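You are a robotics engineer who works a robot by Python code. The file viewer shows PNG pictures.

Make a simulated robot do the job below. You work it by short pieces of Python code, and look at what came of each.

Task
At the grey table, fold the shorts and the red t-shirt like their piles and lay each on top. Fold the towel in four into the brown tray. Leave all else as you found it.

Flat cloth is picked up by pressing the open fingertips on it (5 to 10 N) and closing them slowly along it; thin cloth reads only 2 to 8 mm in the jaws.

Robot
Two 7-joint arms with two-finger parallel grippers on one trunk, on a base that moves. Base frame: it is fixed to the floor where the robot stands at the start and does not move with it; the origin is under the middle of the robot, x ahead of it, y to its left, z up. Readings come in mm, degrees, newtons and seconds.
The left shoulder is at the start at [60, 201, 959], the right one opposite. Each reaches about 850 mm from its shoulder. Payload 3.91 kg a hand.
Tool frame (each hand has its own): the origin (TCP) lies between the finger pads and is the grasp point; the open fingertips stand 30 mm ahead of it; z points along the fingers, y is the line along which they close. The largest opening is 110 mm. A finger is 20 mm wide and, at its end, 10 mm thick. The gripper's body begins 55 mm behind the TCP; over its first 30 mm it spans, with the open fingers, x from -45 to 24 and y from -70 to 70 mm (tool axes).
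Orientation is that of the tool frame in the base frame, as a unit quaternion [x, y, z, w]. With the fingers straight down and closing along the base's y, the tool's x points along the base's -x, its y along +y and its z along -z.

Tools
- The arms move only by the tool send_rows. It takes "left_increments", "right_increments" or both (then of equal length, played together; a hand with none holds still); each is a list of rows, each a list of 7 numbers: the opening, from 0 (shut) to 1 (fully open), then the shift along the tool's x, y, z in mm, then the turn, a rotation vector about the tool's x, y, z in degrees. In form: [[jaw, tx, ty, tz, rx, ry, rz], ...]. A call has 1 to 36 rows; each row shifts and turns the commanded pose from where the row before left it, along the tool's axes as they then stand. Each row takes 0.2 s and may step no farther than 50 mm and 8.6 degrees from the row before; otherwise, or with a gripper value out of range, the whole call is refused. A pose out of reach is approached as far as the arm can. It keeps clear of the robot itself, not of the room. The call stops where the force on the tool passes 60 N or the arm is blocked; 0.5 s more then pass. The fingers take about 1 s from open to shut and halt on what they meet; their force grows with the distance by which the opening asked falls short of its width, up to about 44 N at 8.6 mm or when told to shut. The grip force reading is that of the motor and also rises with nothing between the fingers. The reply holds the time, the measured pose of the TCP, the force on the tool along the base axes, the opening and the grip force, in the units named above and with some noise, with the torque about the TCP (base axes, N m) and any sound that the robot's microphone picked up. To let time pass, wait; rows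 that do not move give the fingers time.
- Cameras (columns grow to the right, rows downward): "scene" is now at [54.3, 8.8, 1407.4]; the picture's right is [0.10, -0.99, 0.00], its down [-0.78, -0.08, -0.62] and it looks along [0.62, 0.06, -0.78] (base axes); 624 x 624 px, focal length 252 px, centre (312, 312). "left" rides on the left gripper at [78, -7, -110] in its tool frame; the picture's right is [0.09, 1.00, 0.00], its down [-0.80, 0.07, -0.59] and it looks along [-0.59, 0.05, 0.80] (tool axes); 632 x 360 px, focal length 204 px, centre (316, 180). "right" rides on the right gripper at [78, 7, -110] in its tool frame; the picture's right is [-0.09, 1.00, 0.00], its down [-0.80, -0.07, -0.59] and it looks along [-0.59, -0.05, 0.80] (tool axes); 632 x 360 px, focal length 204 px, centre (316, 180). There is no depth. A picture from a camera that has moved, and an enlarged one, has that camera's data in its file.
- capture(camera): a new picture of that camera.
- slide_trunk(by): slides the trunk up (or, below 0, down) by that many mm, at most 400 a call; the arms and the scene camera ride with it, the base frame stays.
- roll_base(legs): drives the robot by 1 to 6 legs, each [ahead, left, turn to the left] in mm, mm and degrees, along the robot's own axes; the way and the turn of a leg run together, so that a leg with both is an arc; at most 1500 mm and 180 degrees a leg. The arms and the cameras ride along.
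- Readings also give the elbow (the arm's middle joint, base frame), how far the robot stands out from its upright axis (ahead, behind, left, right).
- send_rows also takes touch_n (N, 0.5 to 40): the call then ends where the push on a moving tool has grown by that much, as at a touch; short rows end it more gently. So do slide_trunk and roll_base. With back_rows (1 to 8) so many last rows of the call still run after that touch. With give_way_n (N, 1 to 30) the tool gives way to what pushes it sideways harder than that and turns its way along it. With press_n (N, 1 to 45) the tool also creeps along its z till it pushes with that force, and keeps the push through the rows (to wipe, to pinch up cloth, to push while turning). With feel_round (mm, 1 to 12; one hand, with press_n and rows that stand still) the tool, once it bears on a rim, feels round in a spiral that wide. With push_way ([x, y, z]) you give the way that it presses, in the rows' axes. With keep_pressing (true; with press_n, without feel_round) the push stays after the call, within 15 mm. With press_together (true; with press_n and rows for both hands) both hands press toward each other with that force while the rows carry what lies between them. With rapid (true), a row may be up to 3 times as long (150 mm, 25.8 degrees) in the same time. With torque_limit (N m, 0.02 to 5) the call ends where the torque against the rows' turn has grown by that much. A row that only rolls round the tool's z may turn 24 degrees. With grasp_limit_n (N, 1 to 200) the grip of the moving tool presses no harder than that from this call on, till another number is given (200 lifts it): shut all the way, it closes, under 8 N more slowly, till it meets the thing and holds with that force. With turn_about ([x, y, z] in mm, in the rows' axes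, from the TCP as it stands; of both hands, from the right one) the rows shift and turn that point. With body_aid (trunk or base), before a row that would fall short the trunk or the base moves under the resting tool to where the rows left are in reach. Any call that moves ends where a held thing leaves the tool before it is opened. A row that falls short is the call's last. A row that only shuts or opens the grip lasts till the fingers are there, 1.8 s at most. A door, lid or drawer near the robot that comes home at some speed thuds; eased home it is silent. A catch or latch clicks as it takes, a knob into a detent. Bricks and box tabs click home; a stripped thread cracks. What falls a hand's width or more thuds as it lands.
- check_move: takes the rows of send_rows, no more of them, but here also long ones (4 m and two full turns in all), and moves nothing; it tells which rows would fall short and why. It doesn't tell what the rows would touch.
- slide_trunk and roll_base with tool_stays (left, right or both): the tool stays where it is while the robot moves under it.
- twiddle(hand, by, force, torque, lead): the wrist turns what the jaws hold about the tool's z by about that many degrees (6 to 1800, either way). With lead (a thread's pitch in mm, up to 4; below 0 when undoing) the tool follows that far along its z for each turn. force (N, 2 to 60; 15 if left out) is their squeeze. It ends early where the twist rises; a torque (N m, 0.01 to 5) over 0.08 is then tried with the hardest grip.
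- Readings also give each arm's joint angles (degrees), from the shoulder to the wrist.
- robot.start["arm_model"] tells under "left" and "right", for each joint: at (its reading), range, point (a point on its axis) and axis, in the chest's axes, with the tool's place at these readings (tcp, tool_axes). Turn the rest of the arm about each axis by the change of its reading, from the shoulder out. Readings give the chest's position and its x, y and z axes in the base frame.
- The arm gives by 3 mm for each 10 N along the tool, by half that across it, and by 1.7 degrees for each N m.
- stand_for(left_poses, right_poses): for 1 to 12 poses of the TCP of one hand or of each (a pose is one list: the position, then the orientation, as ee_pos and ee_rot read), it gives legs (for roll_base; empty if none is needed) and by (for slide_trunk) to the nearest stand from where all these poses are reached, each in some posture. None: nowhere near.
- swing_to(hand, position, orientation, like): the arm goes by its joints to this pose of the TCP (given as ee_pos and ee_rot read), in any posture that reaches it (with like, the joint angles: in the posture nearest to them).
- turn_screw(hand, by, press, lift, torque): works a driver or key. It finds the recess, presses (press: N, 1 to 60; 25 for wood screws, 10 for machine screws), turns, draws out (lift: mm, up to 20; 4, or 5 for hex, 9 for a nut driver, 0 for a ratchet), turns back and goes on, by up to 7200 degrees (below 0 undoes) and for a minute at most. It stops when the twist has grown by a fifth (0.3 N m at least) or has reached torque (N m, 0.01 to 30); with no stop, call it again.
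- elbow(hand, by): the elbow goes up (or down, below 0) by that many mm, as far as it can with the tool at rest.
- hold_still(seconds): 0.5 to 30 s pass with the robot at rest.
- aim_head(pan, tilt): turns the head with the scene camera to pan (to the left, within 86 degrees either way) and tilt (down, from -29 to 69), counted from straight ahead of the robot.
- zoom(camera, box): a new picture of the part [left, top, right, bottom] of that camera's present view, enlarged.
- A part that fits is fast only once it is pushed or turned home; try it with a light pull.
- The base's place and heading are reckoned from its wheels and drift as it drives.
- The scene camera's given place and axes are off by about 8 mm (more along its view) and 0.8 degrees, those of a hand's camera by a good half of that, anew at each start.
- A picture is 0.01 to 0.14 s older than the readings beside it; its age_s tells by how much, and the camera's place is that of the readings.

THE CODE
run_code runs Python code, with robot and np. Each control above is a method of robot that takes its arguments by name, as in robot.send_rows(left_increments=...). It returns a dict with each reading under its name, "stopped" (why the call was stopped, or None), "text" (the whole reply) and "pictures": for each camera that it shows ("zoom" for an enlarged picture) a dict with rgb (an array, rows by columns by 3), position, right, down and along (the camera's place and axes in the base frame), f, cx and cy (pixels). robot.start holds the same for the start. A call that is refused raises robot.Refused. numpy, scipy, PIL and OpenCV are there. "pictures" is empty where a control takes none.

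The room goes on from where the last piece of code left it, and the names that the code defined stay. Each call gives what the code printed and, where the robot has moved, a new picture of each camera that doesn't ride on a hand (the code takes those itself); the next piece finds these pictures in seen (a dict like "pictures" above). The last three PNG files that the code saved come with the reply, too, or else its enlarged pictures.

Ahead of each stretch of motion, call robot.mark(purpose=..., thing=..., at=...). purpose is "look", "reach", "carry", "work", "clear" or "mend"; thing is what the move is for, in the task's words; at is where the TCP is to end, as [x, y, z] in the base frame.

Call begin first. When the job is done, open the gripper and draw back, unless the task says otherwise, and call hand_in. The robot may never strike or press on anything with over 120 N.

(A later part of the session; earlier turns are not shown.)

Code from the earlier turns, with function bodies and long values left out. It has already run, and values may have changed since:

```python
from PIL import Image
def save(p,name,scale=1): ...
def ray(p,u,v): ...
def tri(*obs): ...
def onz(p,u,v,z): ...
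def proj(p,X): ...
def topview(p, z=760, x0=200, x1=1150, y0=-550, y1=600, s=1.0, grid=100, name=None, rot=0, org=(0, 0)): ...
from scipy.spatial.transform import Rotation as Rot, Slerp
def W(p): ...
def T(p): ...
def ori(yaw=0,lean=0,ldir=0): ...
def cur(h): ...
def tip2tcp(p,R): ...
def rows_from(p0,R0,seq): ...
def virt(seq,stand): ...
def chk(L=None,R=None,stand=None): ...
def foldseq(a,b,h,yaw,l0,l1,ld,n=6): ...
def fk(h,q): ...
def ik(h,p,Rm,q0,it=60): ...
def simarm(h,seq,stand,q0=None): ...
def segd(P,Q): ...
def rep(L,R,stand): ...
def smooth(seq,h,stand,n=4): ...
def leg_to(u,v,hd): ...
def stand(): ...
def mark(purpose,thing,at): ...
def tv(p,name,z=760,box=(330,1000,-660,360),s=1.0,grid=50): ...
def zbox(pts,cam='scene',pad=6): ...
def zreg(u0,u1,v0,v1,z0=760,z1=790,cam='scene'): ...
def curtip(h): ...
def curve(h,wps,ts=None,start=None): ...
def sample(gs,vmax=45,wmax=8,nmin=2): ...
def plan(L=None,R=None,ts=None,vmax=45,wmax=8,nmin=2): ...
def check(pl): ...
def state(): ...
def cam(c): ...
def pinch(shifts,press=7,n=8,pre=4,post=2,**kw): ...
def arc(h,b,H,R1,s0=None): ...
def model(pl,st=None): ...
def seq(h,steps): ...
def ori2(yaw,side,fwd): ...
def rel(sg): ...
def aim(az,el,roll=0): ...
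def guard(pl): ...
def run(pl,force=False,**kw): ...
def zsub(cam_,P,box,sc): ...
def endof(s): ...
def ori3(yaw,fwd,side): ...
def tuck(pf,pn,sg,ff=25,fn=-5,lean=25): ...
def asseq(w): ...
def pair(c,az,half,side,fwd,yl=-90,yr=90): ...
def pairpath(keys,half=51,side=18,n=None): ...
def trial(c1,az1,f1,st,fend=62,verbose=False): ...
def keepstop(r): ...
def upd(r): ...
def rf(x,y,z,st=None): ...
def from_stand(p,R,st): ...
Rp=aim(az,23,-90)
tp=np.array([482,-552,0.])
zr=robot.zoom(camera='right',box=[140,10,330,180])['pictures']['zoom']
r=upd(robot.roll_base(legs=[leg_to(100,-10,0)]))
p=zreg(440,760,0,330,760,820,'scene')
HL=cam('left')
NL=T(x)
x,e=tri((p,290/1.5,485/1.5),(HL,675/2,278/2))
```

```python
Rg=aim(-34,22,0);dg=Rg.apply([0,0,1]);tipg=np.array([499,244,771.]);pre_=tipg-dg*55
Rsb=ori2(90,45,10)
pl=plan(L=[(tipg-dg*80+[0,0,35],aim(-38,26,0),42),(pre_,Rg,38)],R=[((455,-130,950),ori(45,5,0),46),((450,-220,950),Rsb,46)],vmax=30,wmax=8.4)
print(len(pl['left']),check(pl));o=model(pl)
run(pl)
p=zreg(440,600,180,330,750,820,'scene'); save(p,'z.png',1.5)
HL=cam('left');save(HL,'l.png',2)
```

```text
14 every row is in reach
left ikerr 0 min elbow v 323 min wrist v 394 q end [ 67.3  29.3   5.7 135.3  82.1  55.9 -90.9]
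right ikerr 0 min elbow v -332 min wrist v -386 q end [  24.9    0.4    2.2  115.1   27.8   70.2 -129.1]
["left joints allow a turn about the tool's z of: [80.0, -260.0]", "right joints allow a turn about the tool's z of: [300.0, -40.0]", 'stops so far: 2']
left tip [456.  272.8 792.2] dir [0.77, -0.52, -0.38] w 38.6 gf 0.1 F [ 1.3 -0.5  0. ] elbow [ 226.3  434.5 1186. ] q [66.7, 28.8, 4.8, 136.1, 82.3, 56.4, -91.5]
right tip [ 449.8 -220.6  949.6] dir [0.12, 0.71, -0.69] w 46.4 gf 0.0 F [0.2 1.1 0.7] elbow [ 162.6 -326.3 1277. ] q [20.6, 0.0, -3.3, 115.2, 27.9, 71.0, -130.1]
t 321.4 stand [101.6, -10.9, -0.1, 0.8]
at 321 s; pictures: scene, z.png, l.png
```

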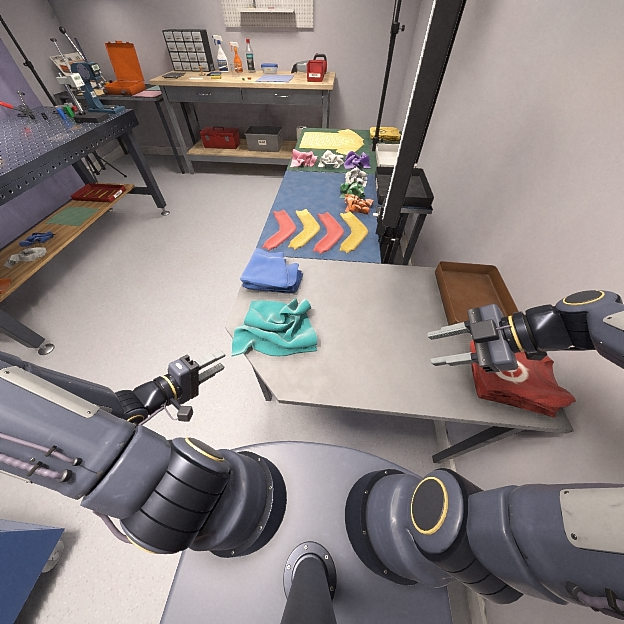

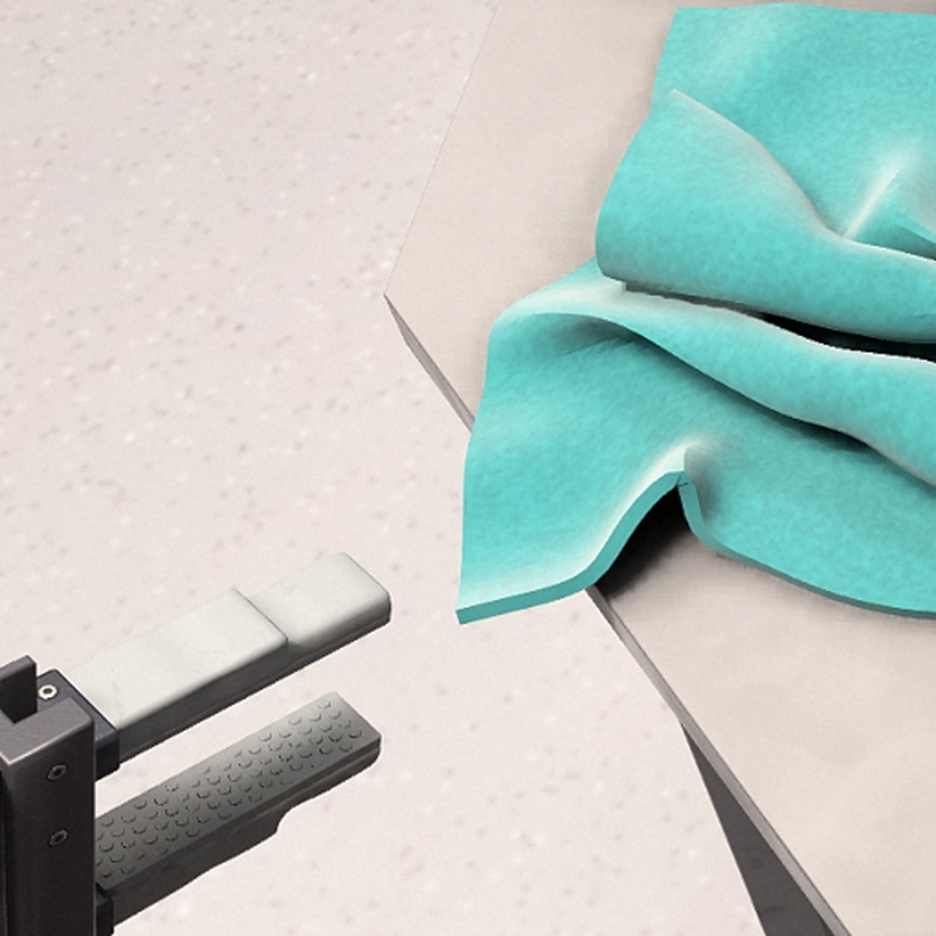

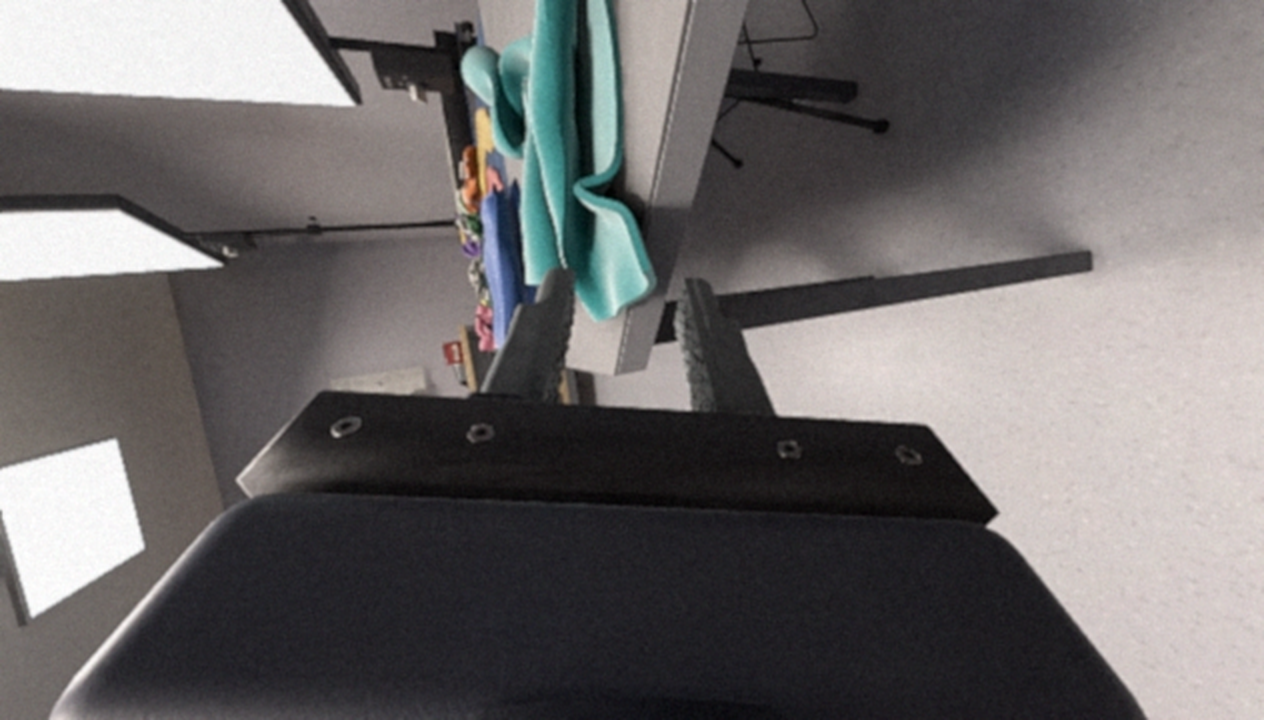

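```python
x,e=tri((p,457/1.5,617/1.5),(HL,652/2,286/2));NL=T(x);print('NL',NL.round(0),e)
assert np.linalg.norm(NL-[476,259,774])<9
tipg=np.array([NL[0]+22,NL[1]-14.5,770.])
run(plan(L=[(tipg,Rg,32)],vmax=16),quiet=True)
r=run({'left':seq('left',[((0,0,0),None,0)]*2)},force=True)
p=zreg(440,600,180,330,750,820,'scene'); save(p,'z.png',1.2)
```

```text
NL [482. 263. 770.] [0.3, 0.3]
["left joints allow a turn about the tool's z of: [70.0, -270.0]", 'stops so far: 2']
["left joints allow a turn about the tool's z of: [70.0, -270.0]", 'stops so far: 2']
left tip [503.5 247.6 770. ] dir [0.77, -0.52, -0.38] w 2.9 gf 44.3 F [ 1.5 -0.4  0.4] elbow [ 264.   448.7 1155. ] q [59.6, 36.6, 9.4, 133.2, 95.4, 50.7, -97.8]
right tip [ 449.9 -220.7  949.5] dir [0.12, 0.71, -0.69] w 46.4 gf 0.0 F [0.2 1.  0.8] elbow [ 162.6 -326.3 1277. ] q [20.6, 0.0, -3.3, 115.2, 27.9, 71.0, -130.1]
t 323.9 stand [101.6, -10.9, -0.1, 0.8]
at 324 s; pictures: scene, z.png
```

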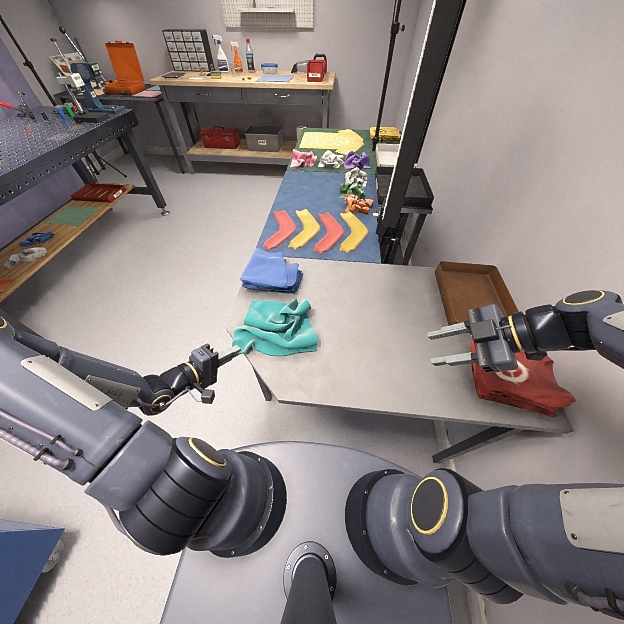

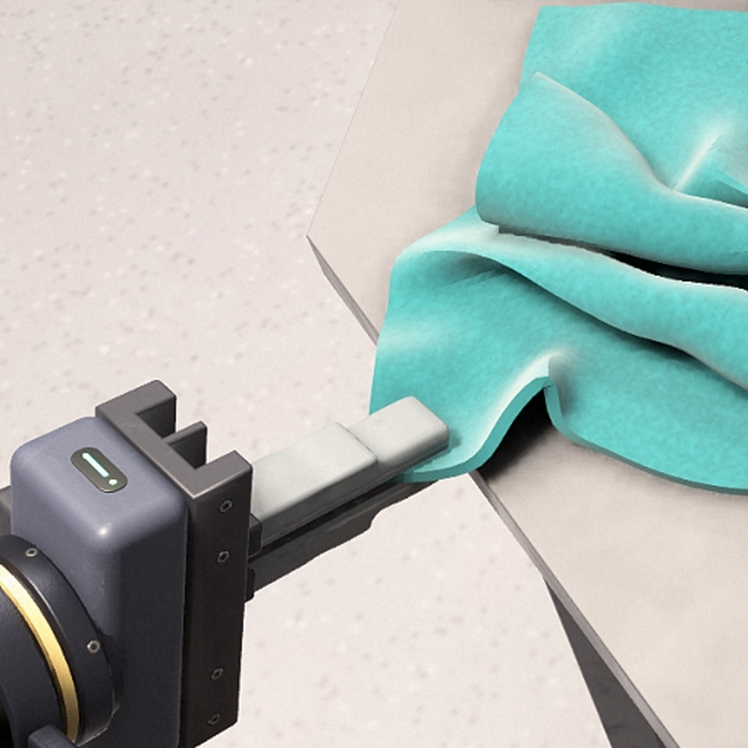

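```python
Rh=ori2(90,-40,28)
sl=Slerp([0,1],Rot.concatenate([Rg,Rh]));print(np.degrees((Rg.inv()*Rh).magnitude()))
pl=plan(L=[((503,236,890),sl(.3),0),((510,170,1050),sl(.7),0),((520,95,1170),Rh,0)],vmax=32)
print(len(pl['left']),check(pl));o=model(pl)
mark('work','towel',(520,95,1190))
run(pl)
p=zreg(440,640,-100,240,770,1180,'scene'); save(p,'z.png',1.5)
HL=cam('left');HR=cam('right')
Image.fromarray(np.vstack([HL['rgb'],HR['rgb']])).resize((948,1080)).save('h.png')
```

```text
46.511783852953826
15 every row is in reach
left ikerr 0 min elbow v 246 min wrist v 246 q end [44.6 -7.7 51.9 89.1 25.8 71.3 81.1]
["left joints allow a turn about the tool's z of: [250.0, -120.0]", 'stops so far: 2']
left tip [ 520.1   95.5 1170.6] dir [0.37, -0.64, -0.67] w 2.6 gf 44.0 F [ 0.9 -0.5 -0.2] elbow [ 124.3  263.9 1287. ] q [50.3, -10.0, 55.5, 89.5, 29.0, 72.1, 78.9]
right tip [ 449.6 -220.6  949.7] dir [0.12, 0.71, -0.69] w 46.4 gf 0.1 F [0.1 0.7 1. ] elbow [ 161.6 -326.  1277. ] q [20.5, -0.1, -3.3, 115.2, 27.9, 71.1, -129.9]
t 327.5 stand [101.6, -10.9, -0.1, 0.3]
at 330 s; pictures: scene, z.png, h.png
```

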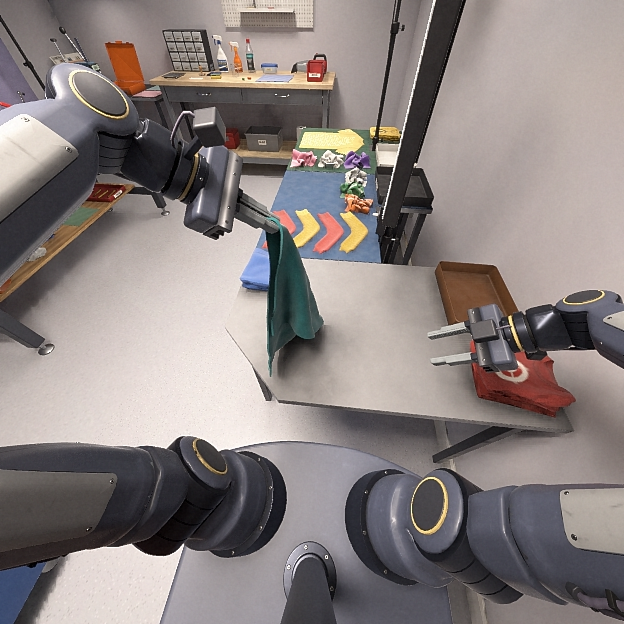

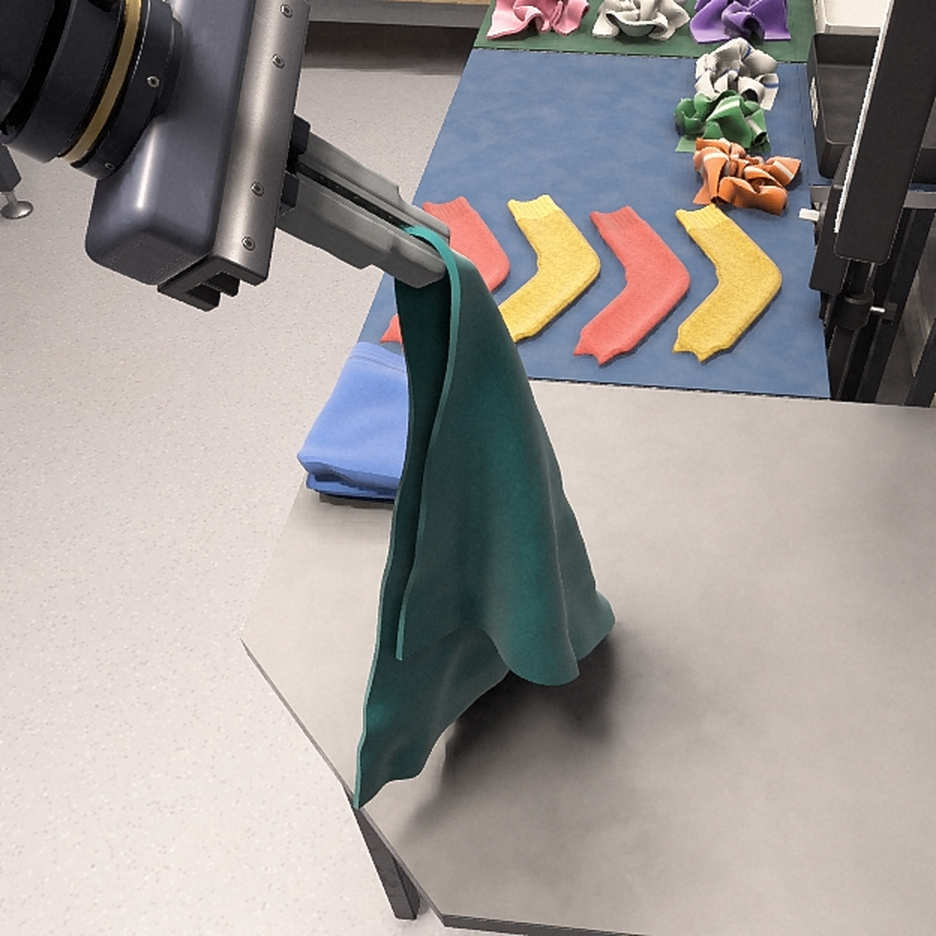

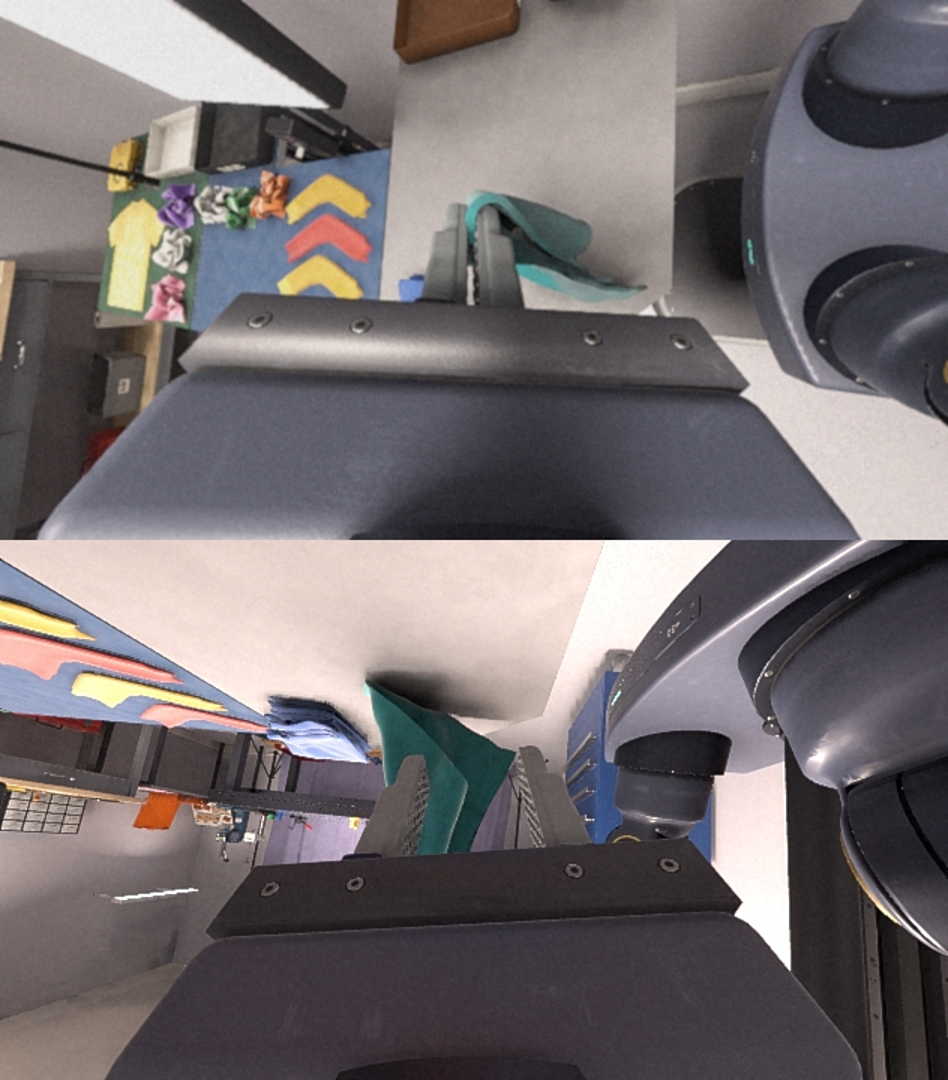

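```python
zr=robot.zoom(camera='right',box=[215,70,375,215])['pictures']['zoom'];save(zr,'zr.png',2)
zl=robot.zoom(camera='left',box=[295,115,445,215])['pictures']['zoom'];save(zl,'zl.png',2)
for nm,o in dict(NR=((p,399/1.5,658/1.5),(HR,467/1.5,(783-540)/1.5)),FL=((p,358/1.5,806/1.5),(HR,516/1.5,(752-540)/1.5),(HL,646/1.5,286/1.5)),FR=((p,615/1.5,620/1.5),(HR,366/1.5,(681-540)/1.5))).items():
    x,e=tri(*o);x=T(x);print(nm,x.round(0),e,'dist',np.linalg.norm(x-curtip('left')[0]).round(0))
```

```text
NR [497. 149. 876.] [5.0, 5.0] dist 300.0
FL [415. 132. 826.] [32.5, 10.2, 28.2] dist 362.0
FR [630.   9. 773.] [3.5, 3.5] dist 422.0
at 330 s; pictures: zr.png, zl.png
```

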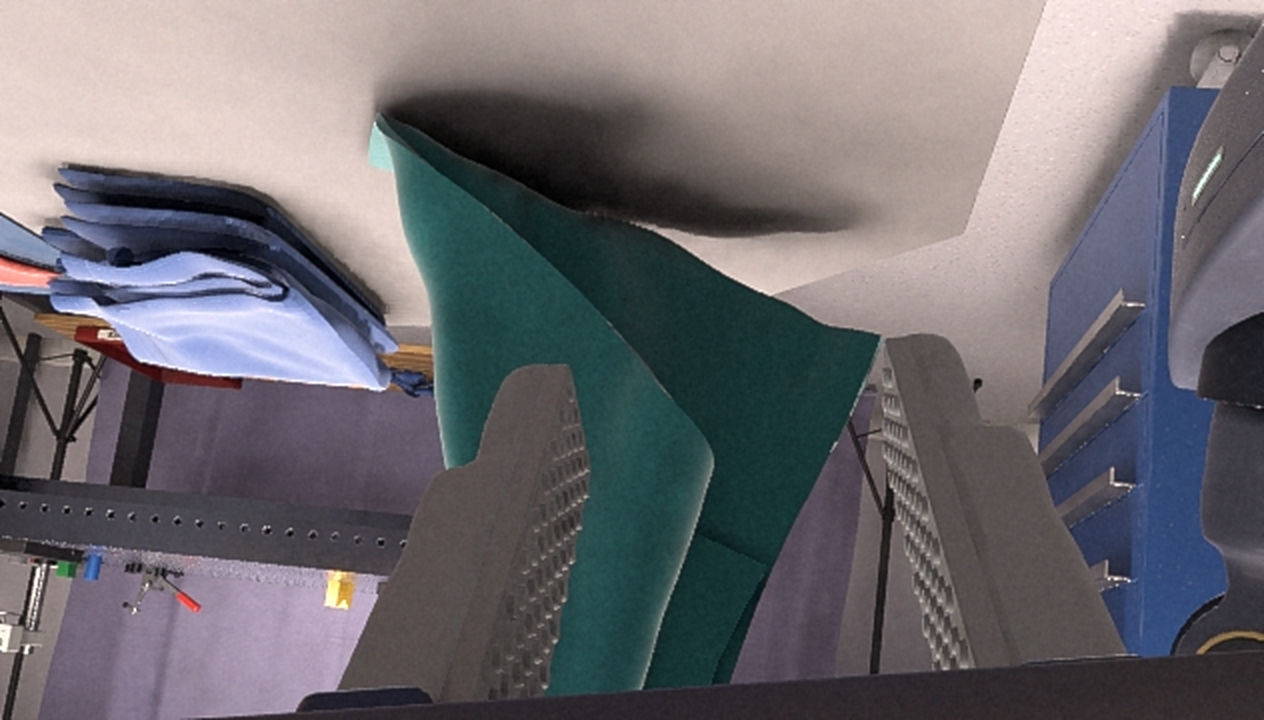

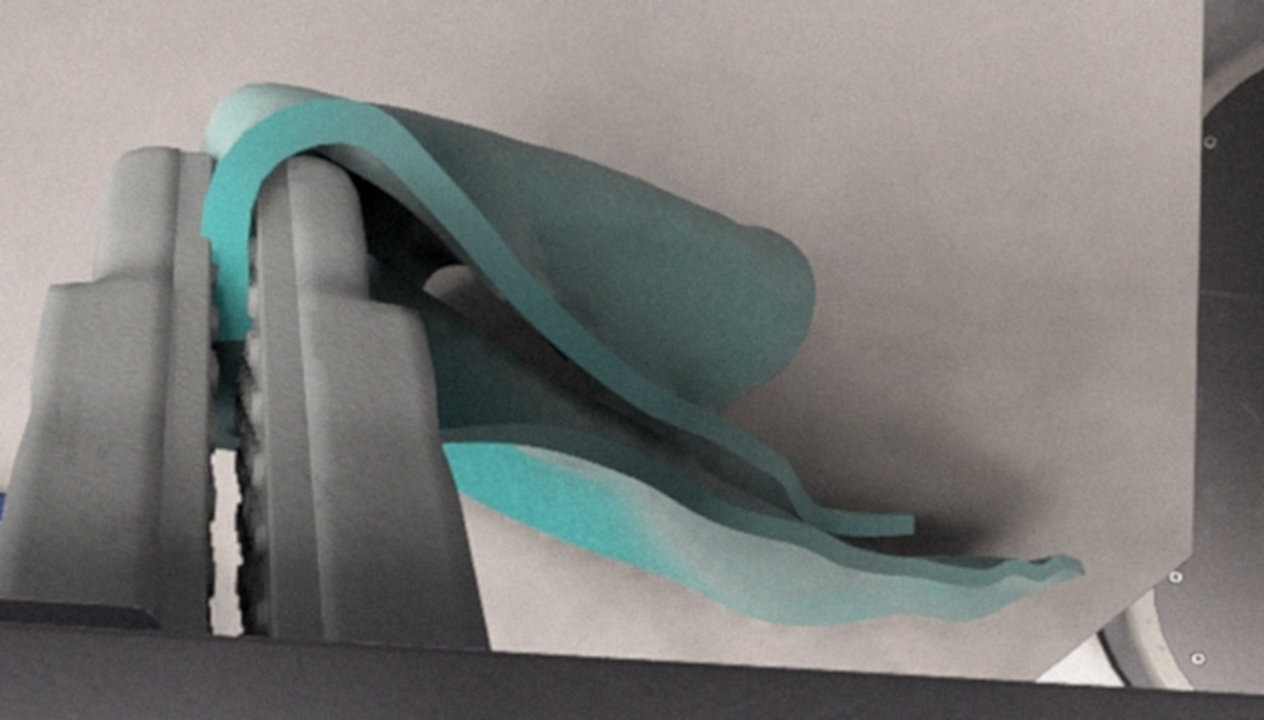

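```python
p=zreg(420,560,0,200,790,1000,'scene'); save(p,'z.png',1.5)
for nm,o in dict(NR=((zr,766/2,565/2),(zl,913/2,525/2)),FL=((zr,883/2,337/2),(zl,1083/2,570/2)),bulge=((zr,712/2,455/2),(zl,815/2,290/2))).items():
    x,e=tri(*o);print(nm,T(x).round(0),e,'dist',np.linalg.norm(T(x)-curtip('left')[0]).round(0),(proj(p,x)*1.5).round(0))
```

```text
NR [457. 106. 933.] [0.1, 0.1] dist 246.0 [483. 514.]
FL [412. 111. 813.] [0.4, 0.4] dist 373.0 [483. 840.]
bulge [483.  43. 896.] [0.9, 0.9] dist 282.0 [719. 526.]
at 330 s; pictures: z.png
```

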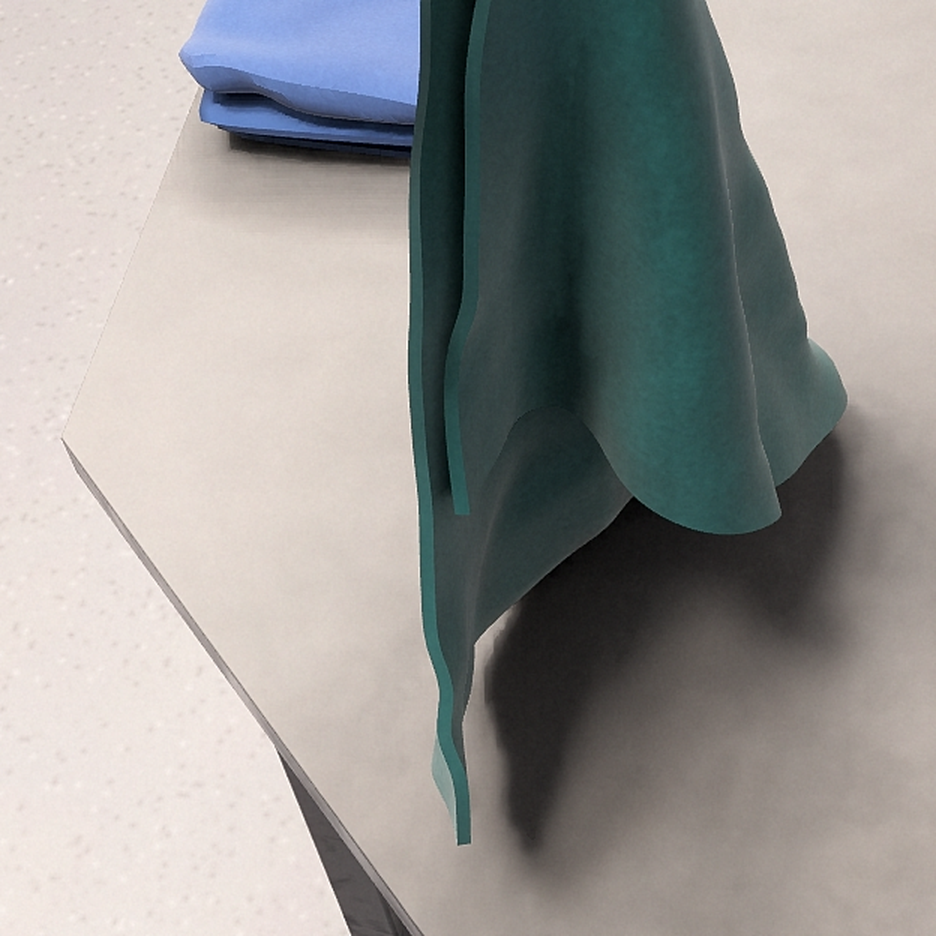

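```python
def Rz(a): return Rot.from_euler('z',a,degrees=True)
for pos,R1 in [((560,50,1160),Rz(30)*ori2(90,-30,0)),((560,50,1160),Rz(35)*ori2(90,-42,-5)),((560,50,1150),Rz(40)*ori2(90,-45,-12))]:
    pl=plan(L=[(pos,R1,0)]);print(check(pl));o=model(pl)
for az in(40,60,85):
    pl=plan(R=[((520,10,925),aim(az,12,90),24)]);print(az,check(pl));o=model(pl)
```

```text
every row is in reach
left ikerr 0 min elbow v 270 min wrist v 152 q end [ 16.7  20.7  63.9  70.8 -23.8  84.3 159.9]
every row is in reach
left ikerr 0 min elbow v 268 min wrist v 188 q end [ 33.9  13.1  69.   81.2  -8.4  67.9 156.5]
every row is in reach
left ikerr 0 min elbow v 268 min wrist v 199 q end [ 40.2  10.4  69.5  85.9   0.   62.1 157.8]
40 every row is in reach
right ikerr 3 min elbow v -335 min wrist v -376 q end [ -58.7   35.8  -40.7  144.5  159.5   65.3 -170.9]
60 every row is in reach
right ikerr 2 min elbow v -343 min wrist v -374 q end [ -12.8   26.8   -7.2  135.6  120.    53.1 -171. ]
85 every row is in reach
right ikerr 0 min elbow v -347 min wrist v -374 q end [  10.8   33.4   13.2  116.9   72.4   53.9 -144.4]
at 330 s; pictures: scene
```

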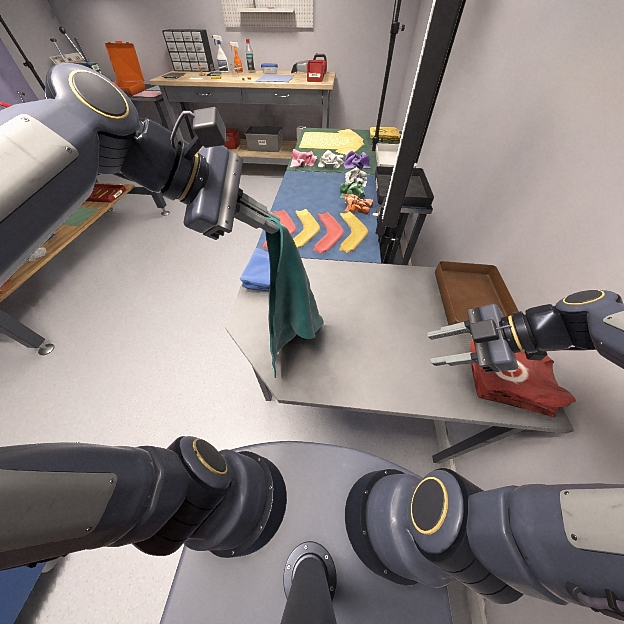

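```python
R1=Rz(22)*ori2(90,-45,-12)
pl=plan(L=[((560,65,1168),R1,0)],R=[((470,-170,945),ori2(90,58,10),30)],vmax=30,wmax=7);print(check(pl));o=model(pl)
mark('reach','towel',(520,-20,930))
run(pl)
import time;time.sleep(1.0)
p=zreg(440,680,-100,240,770,1180,'scene'); save(p,'z.png',1.5)
zr=robot.zoom(camera='right',box=[180,30,450,215])['pictures']['zoom'];save(zr,'zr.png',2)
zl=robot.zoom(camera='left',box=[200,40,470,215])['pictures']['zoom'];save(zl,'zl.png',2)
```

```text
every row is in reach
left ikerr 0 min elbow v 274 min wrist v 232 q end [ 31.   19.7  63.2  72.2   1.2  79.3 143.4]
right ikerr 0 min elbow v -344 min wrist v -386 q end [  19.6    9.1   -1.2  115.9   40.5   70.4 -136.9]
["left joints allow a turn about the tool's z of: [360.0, -30.0]", "right joints allow a turn about the tool's z of: [310.0, -30.0]", 'stops so far: 2']
left tip [ 559.4   65.1 1167.3] dir [0.13, -0.71, -0.69] w 2.6 gf 43.7 F [ 0.6 -0.7  0.1] elbow [ 253.2  352.1 1242. ] q [30.0, 18.3, 61.1, 73.0, 3.0, 79.0, 142.6]
right tip [ 470.7 -170.3  944.9] dir [0.09, 0.85, -0.52] w 31.6 gf 0.0 F [-0.1  1.   0.9] elbow [ 208.4 -341.  1267. ] q [19.9, 8.4, -1.6, 116.1, 40.3, 70.9, -137.2]
t 332.6 stand [101.6, -10.9, -0.1, 0.3]
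at 334 s; pictures: scene, z.png, zr.png, zl.png
```

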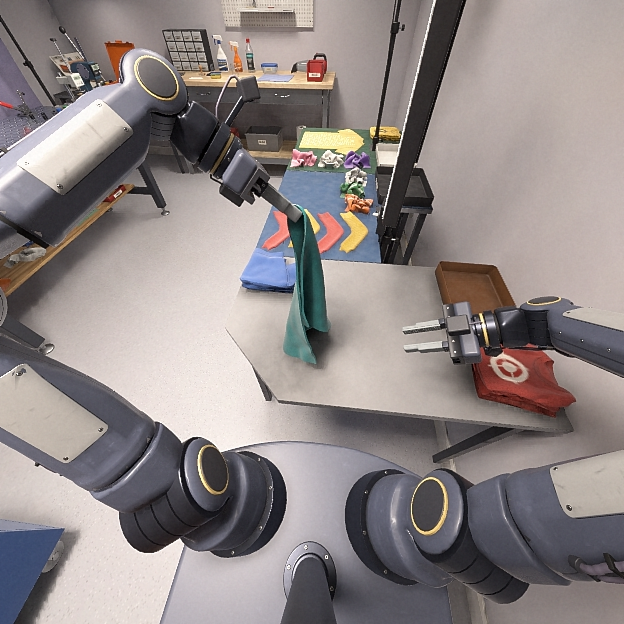

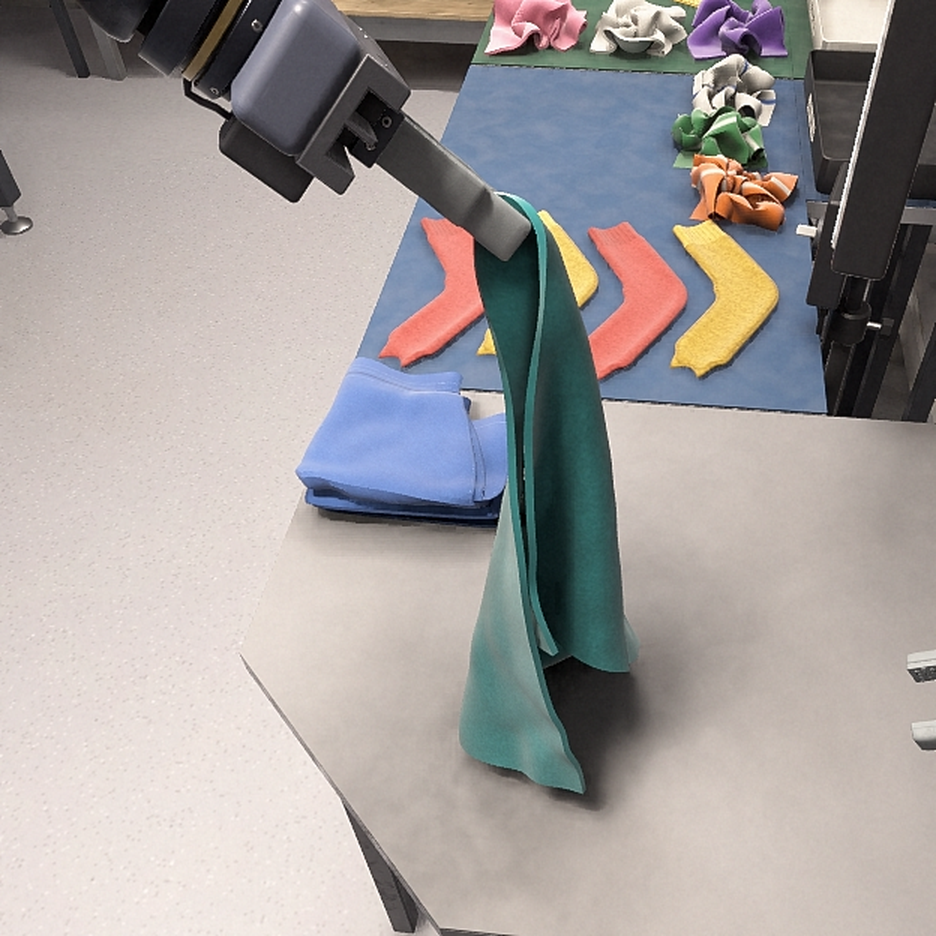

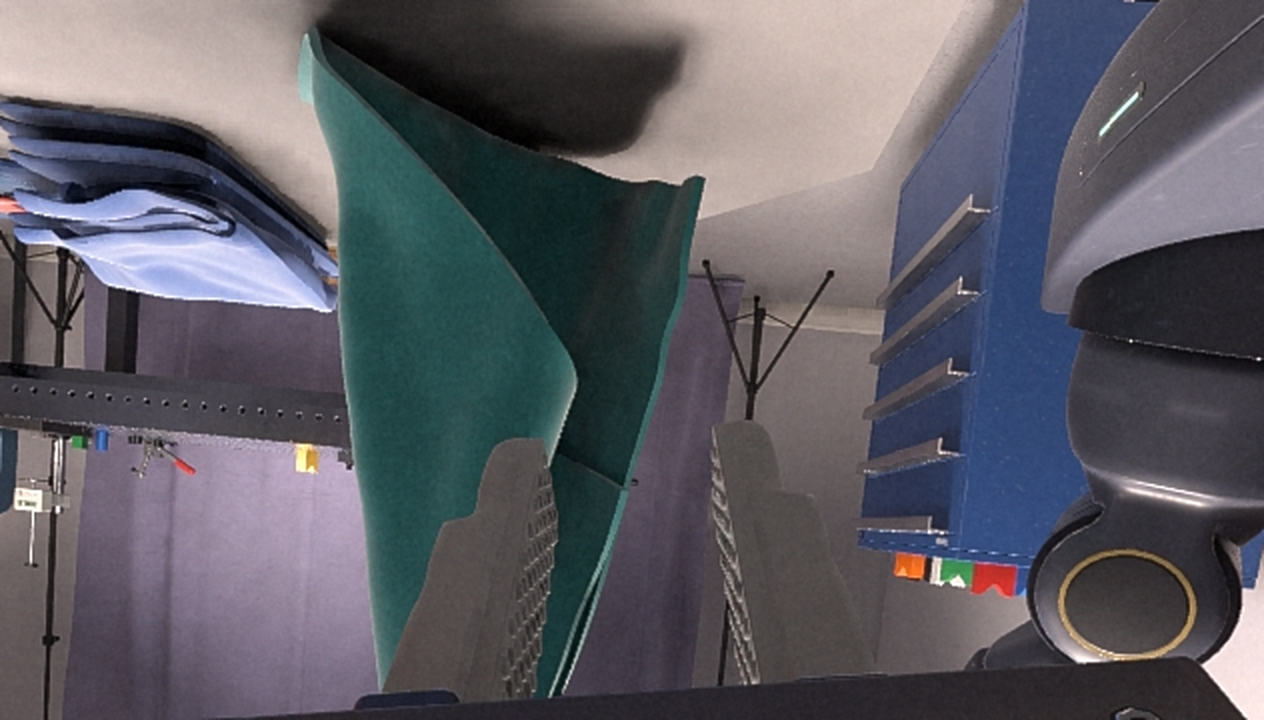

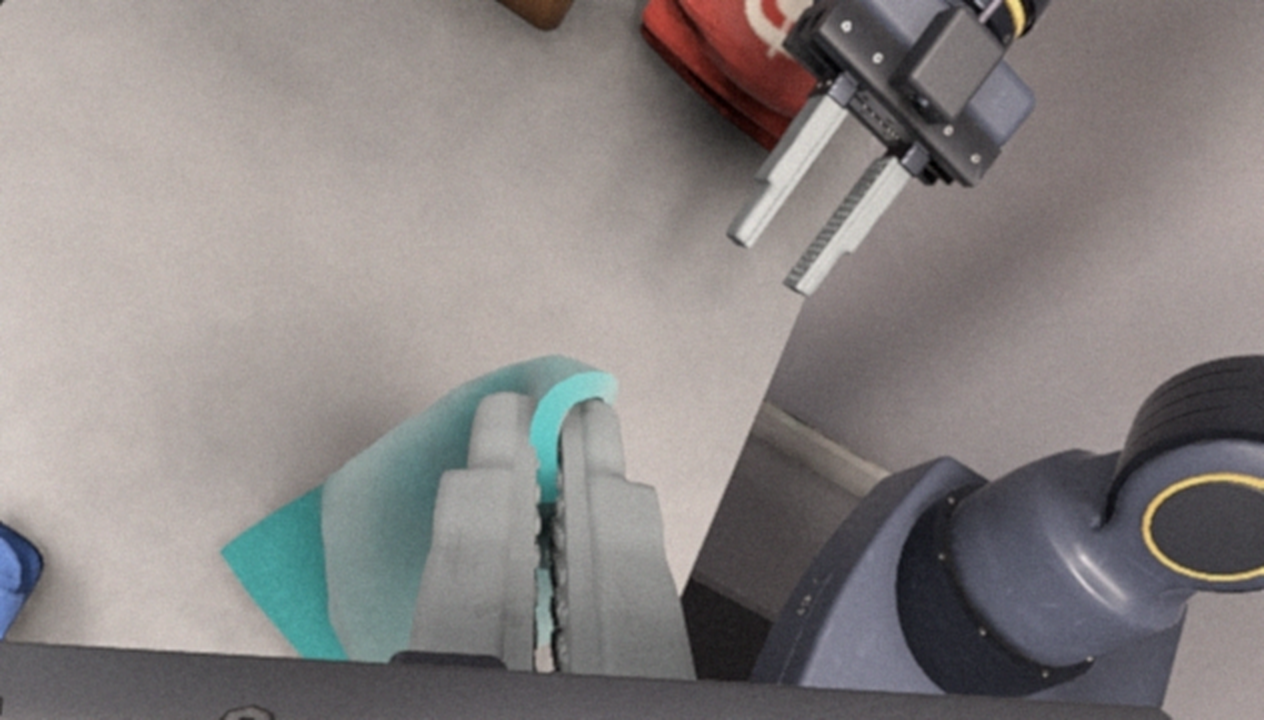

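```python
x,e=tri((p,556/1.5,654/1.5),(zr,625/2,487/2));NR=T(x);print('NR',NR.round(0),e)
x,e=tri((p,583/1.5,792/1.5),(zr,699/2,178/2));FL=T(x);print('FL',FL.round(0),e)
x,e=tri((p,628/1.5,668/1.5),(zr,576/2,372/2));print('bulge',T(x).round(0),e)
def edge3d(pa,pts_a,pb,pts_b):
    out=[];B=np.array(pts_b,float);t=np.linspace(0,len(B)-1,200);Bi=np.c_[np.interp(t,np.arange(len(B)),B[:,0]),np.interp(t,np.arange(len(B)),B[:,1])]
    for a in pts_a:
        c=[tri((pa,*a),(pb,*b)) for b in Bi];k=int(np.argmin([x[1][0] for x in c]));out.append(T(c[k][0]))
    return np.array(out)
E=edge3d(p,np.array([(518,520),(526,590),(538,645),(546,695),(568,745)])/1.5,zr,np.array([(562,692),(600,570),(628,485),(655,380),(680,290),(699,178)])/2);print(E.round(0))
E2=edge3d(p,np.array([(528,520),(533,590),(545,628)])/1.5,zr,np.array([(555,692),(588,590),(610,535),(625,487)])/2);print(E2.round(0))
pz=zreg(NR[0]-40,NR[0]+40,NR[1]-50,NR[1]+50,NR[2]-50,NR[2]+50,'scene');save(pz,'z.png',1.5)
```

```text
NR [486.  40. 938.] [0.2, 0.2]
FL [465.  20. 806.] [1.2, 1.2]
bulge [508.  -5. 896.] [0.9, 0.9]
[[ 506.   61. 1032.]
 [ 496.   58.  985.]
 [ 487.   50.  944.]
 [ 479.   45.  902.]
 [ 470.   31.  857.]]
[[ 509.   56. 1030.]
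 [ 498.   54.  983.]
 [ 490.   46.  958.]]
at 334 s; pictures: z.png
```

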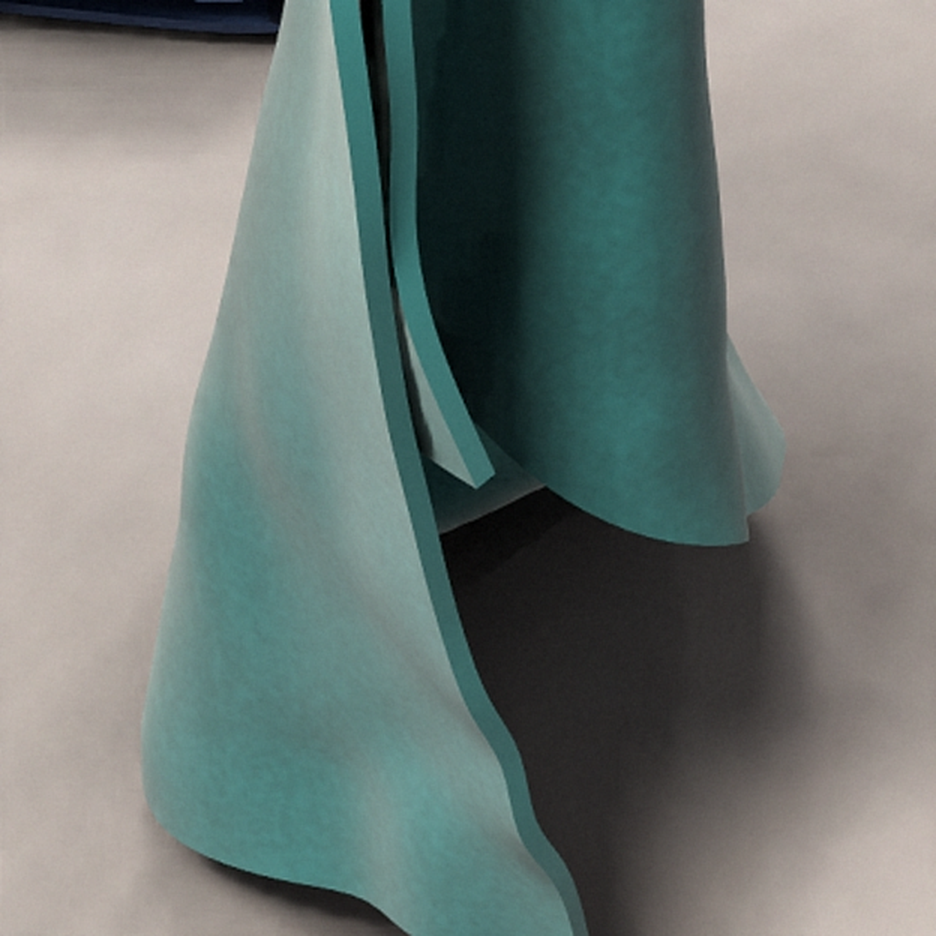

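```python
azc=62;Rc=aim(azc,10,74);e_=np.array([np.cos(np.radians(azc)),np.sin(np.radians(azc)),0]);n_=np.array([-e_[1],e_[0],0]);Z_=np.array([0,0,1.])
def loc(e,n,z): return NR+e*e_+n*n_+z*Z_
Rw=[(loc(-70,-26,-26),Rc,22),(loc(-5,-22,-29),Rc,22),(loc(17,-16,-29),Rc,22),(loc(21,-2,-28),Rc,22)]
pl=plan(R=Rw,ts=[.45,.72,.87,1],vmax=22);print(len(pl['right']),check(pl));o=model(pl)
run(pl);time.sleep(.6)
pz=zreg(NR[0]-40,NR[0]+40,NR[1]-50,NR[1]+50,NR[2]-50,NR[2]+50,'scene');save(pz,'z.png',1.5)
zr=robot.zoom(camera='right',box=[230,80,410,215])['pictures']['zoom'];save(zr,'zr.png',2)
```

```text
13 every row is in reach
right ikerr 49 min elbow v -358 min wrist v -361 q end [ -67.9   61.4  -63.6  137.2  137.3   93.9 -163.4]
["right joints allow a turn about the tool's z of: [350.0, -150.0]", 'stops so far: 2']
left tip [ 559.7   65.1 1167. ] dir [0.12, -0.71, -0.69] w 2.6 gf 43.8 F [ 0.6 -0.7  0.1] elbow [ 256.1  354.1 1242. ] q [30.4, 18.8, 62.1, 72.9, 2.3, 79.2, 143.2]
right tip [496.4  58.  910. ] dir [0.47, 0.87, -0.17] w 22.6 gf 0.0 F [0.5 0.5 1.8] elbow [ 388.2 -455.1  905. ] q [47.7, 84.6, 78.6, 138.3, 27.1, -33.9, -137.8]
t 338.5 stand [101.6, -10.9, -0.1, 1.5]
at 340 s; pictures: scene, z.png, zr.png
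```

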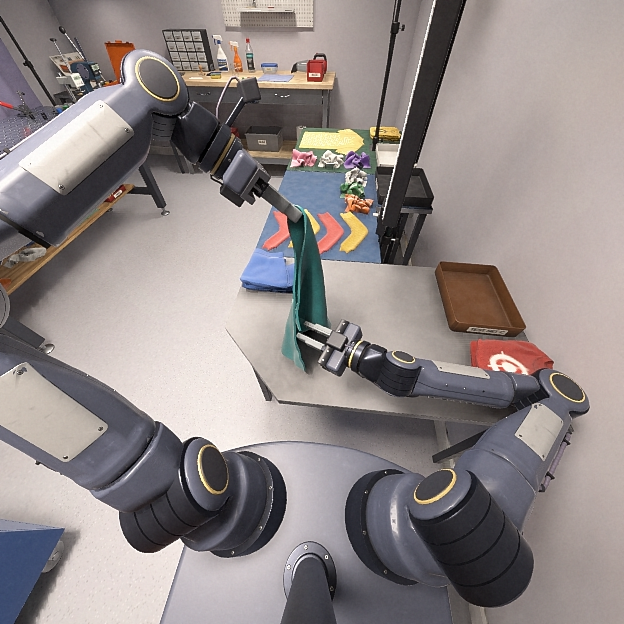

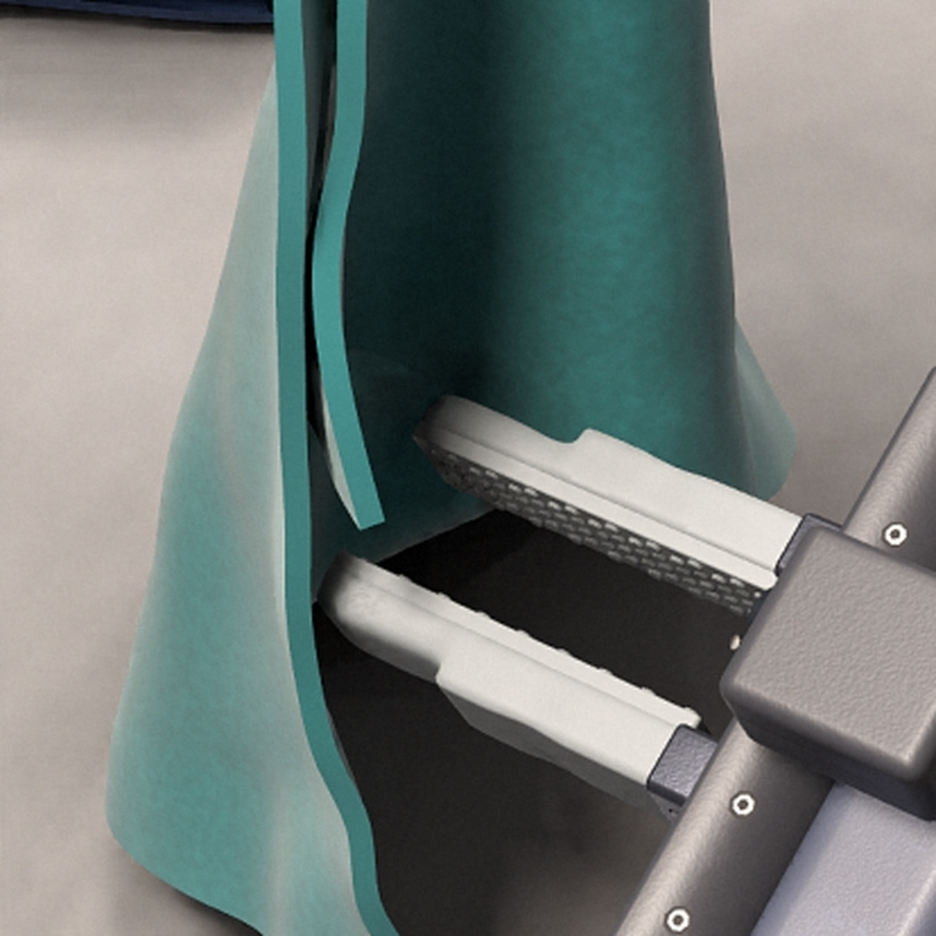

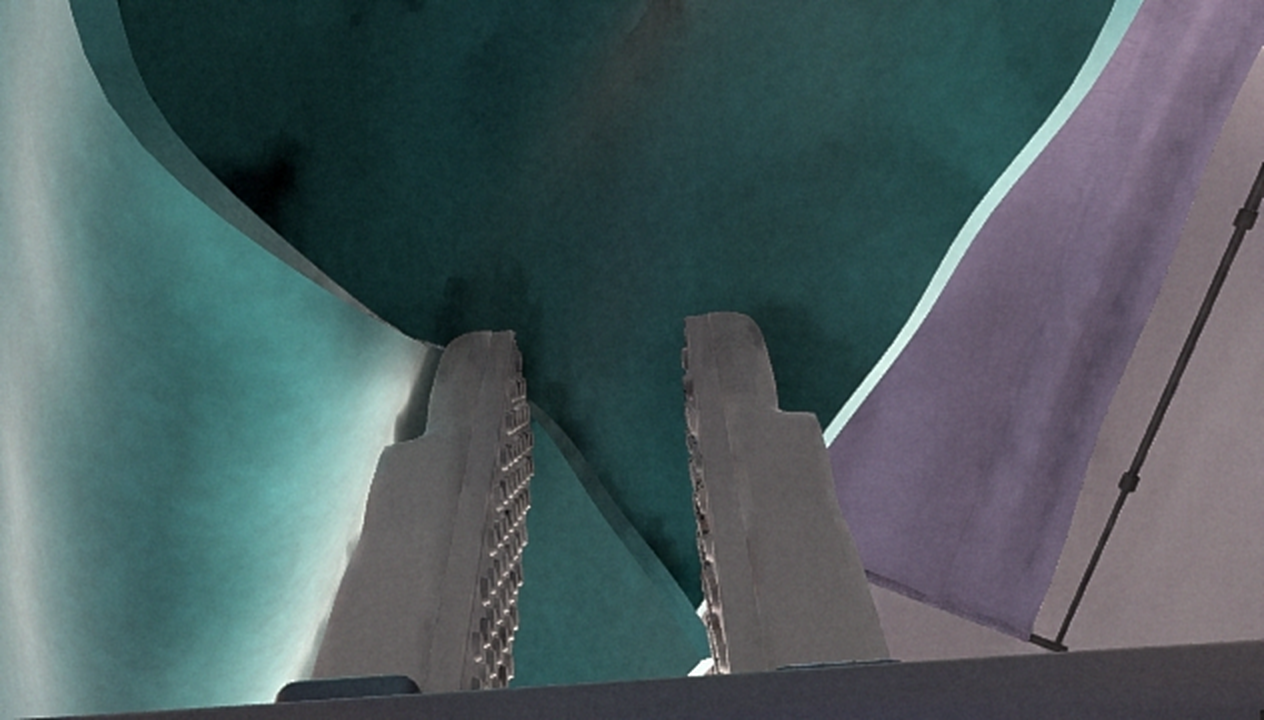

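```python
x,e=tri((pz,372/1.5,525/1.5),(zr,716/2,630/2));NR=T(x);print('NR',NR.round(1),e)
tp_,Rt=curtip('right');print('in tool',Rt.inv().apply(NR-tp_).round(1))
E=edge3d(pz,np.array([(292,400),(297,560),(305,660),(325,760)])/1.5,zr,np.array([(690,720),(830,440),(930,290),(1000,185),(1080,70),(1130,0)])/2);print(E.round(0),Rt.inv().apply(E-tp_).round(0))
q=zreg(380,600,-640,-380,780,900,'scene'); save(q,'q.png',1.3)
HL=cam('left');save(HL,'l.png',2)
```

```text
NR [472.4  57.7 940.2] [0.8, 0.8]
in tool [-32.6  12.4 -16.6]
[[476.  71. 967.]
 [470.  70. 934.]
 [466.  69. 909.]
 [459.  66. 887.]] [[-61.   7.  -8.]
 [-30.  22.  -6.]
 [ -7.  32.  -5.]
 [ 13.  42.  -7.]]
at 340 s; pictures: q.png, l.png
```

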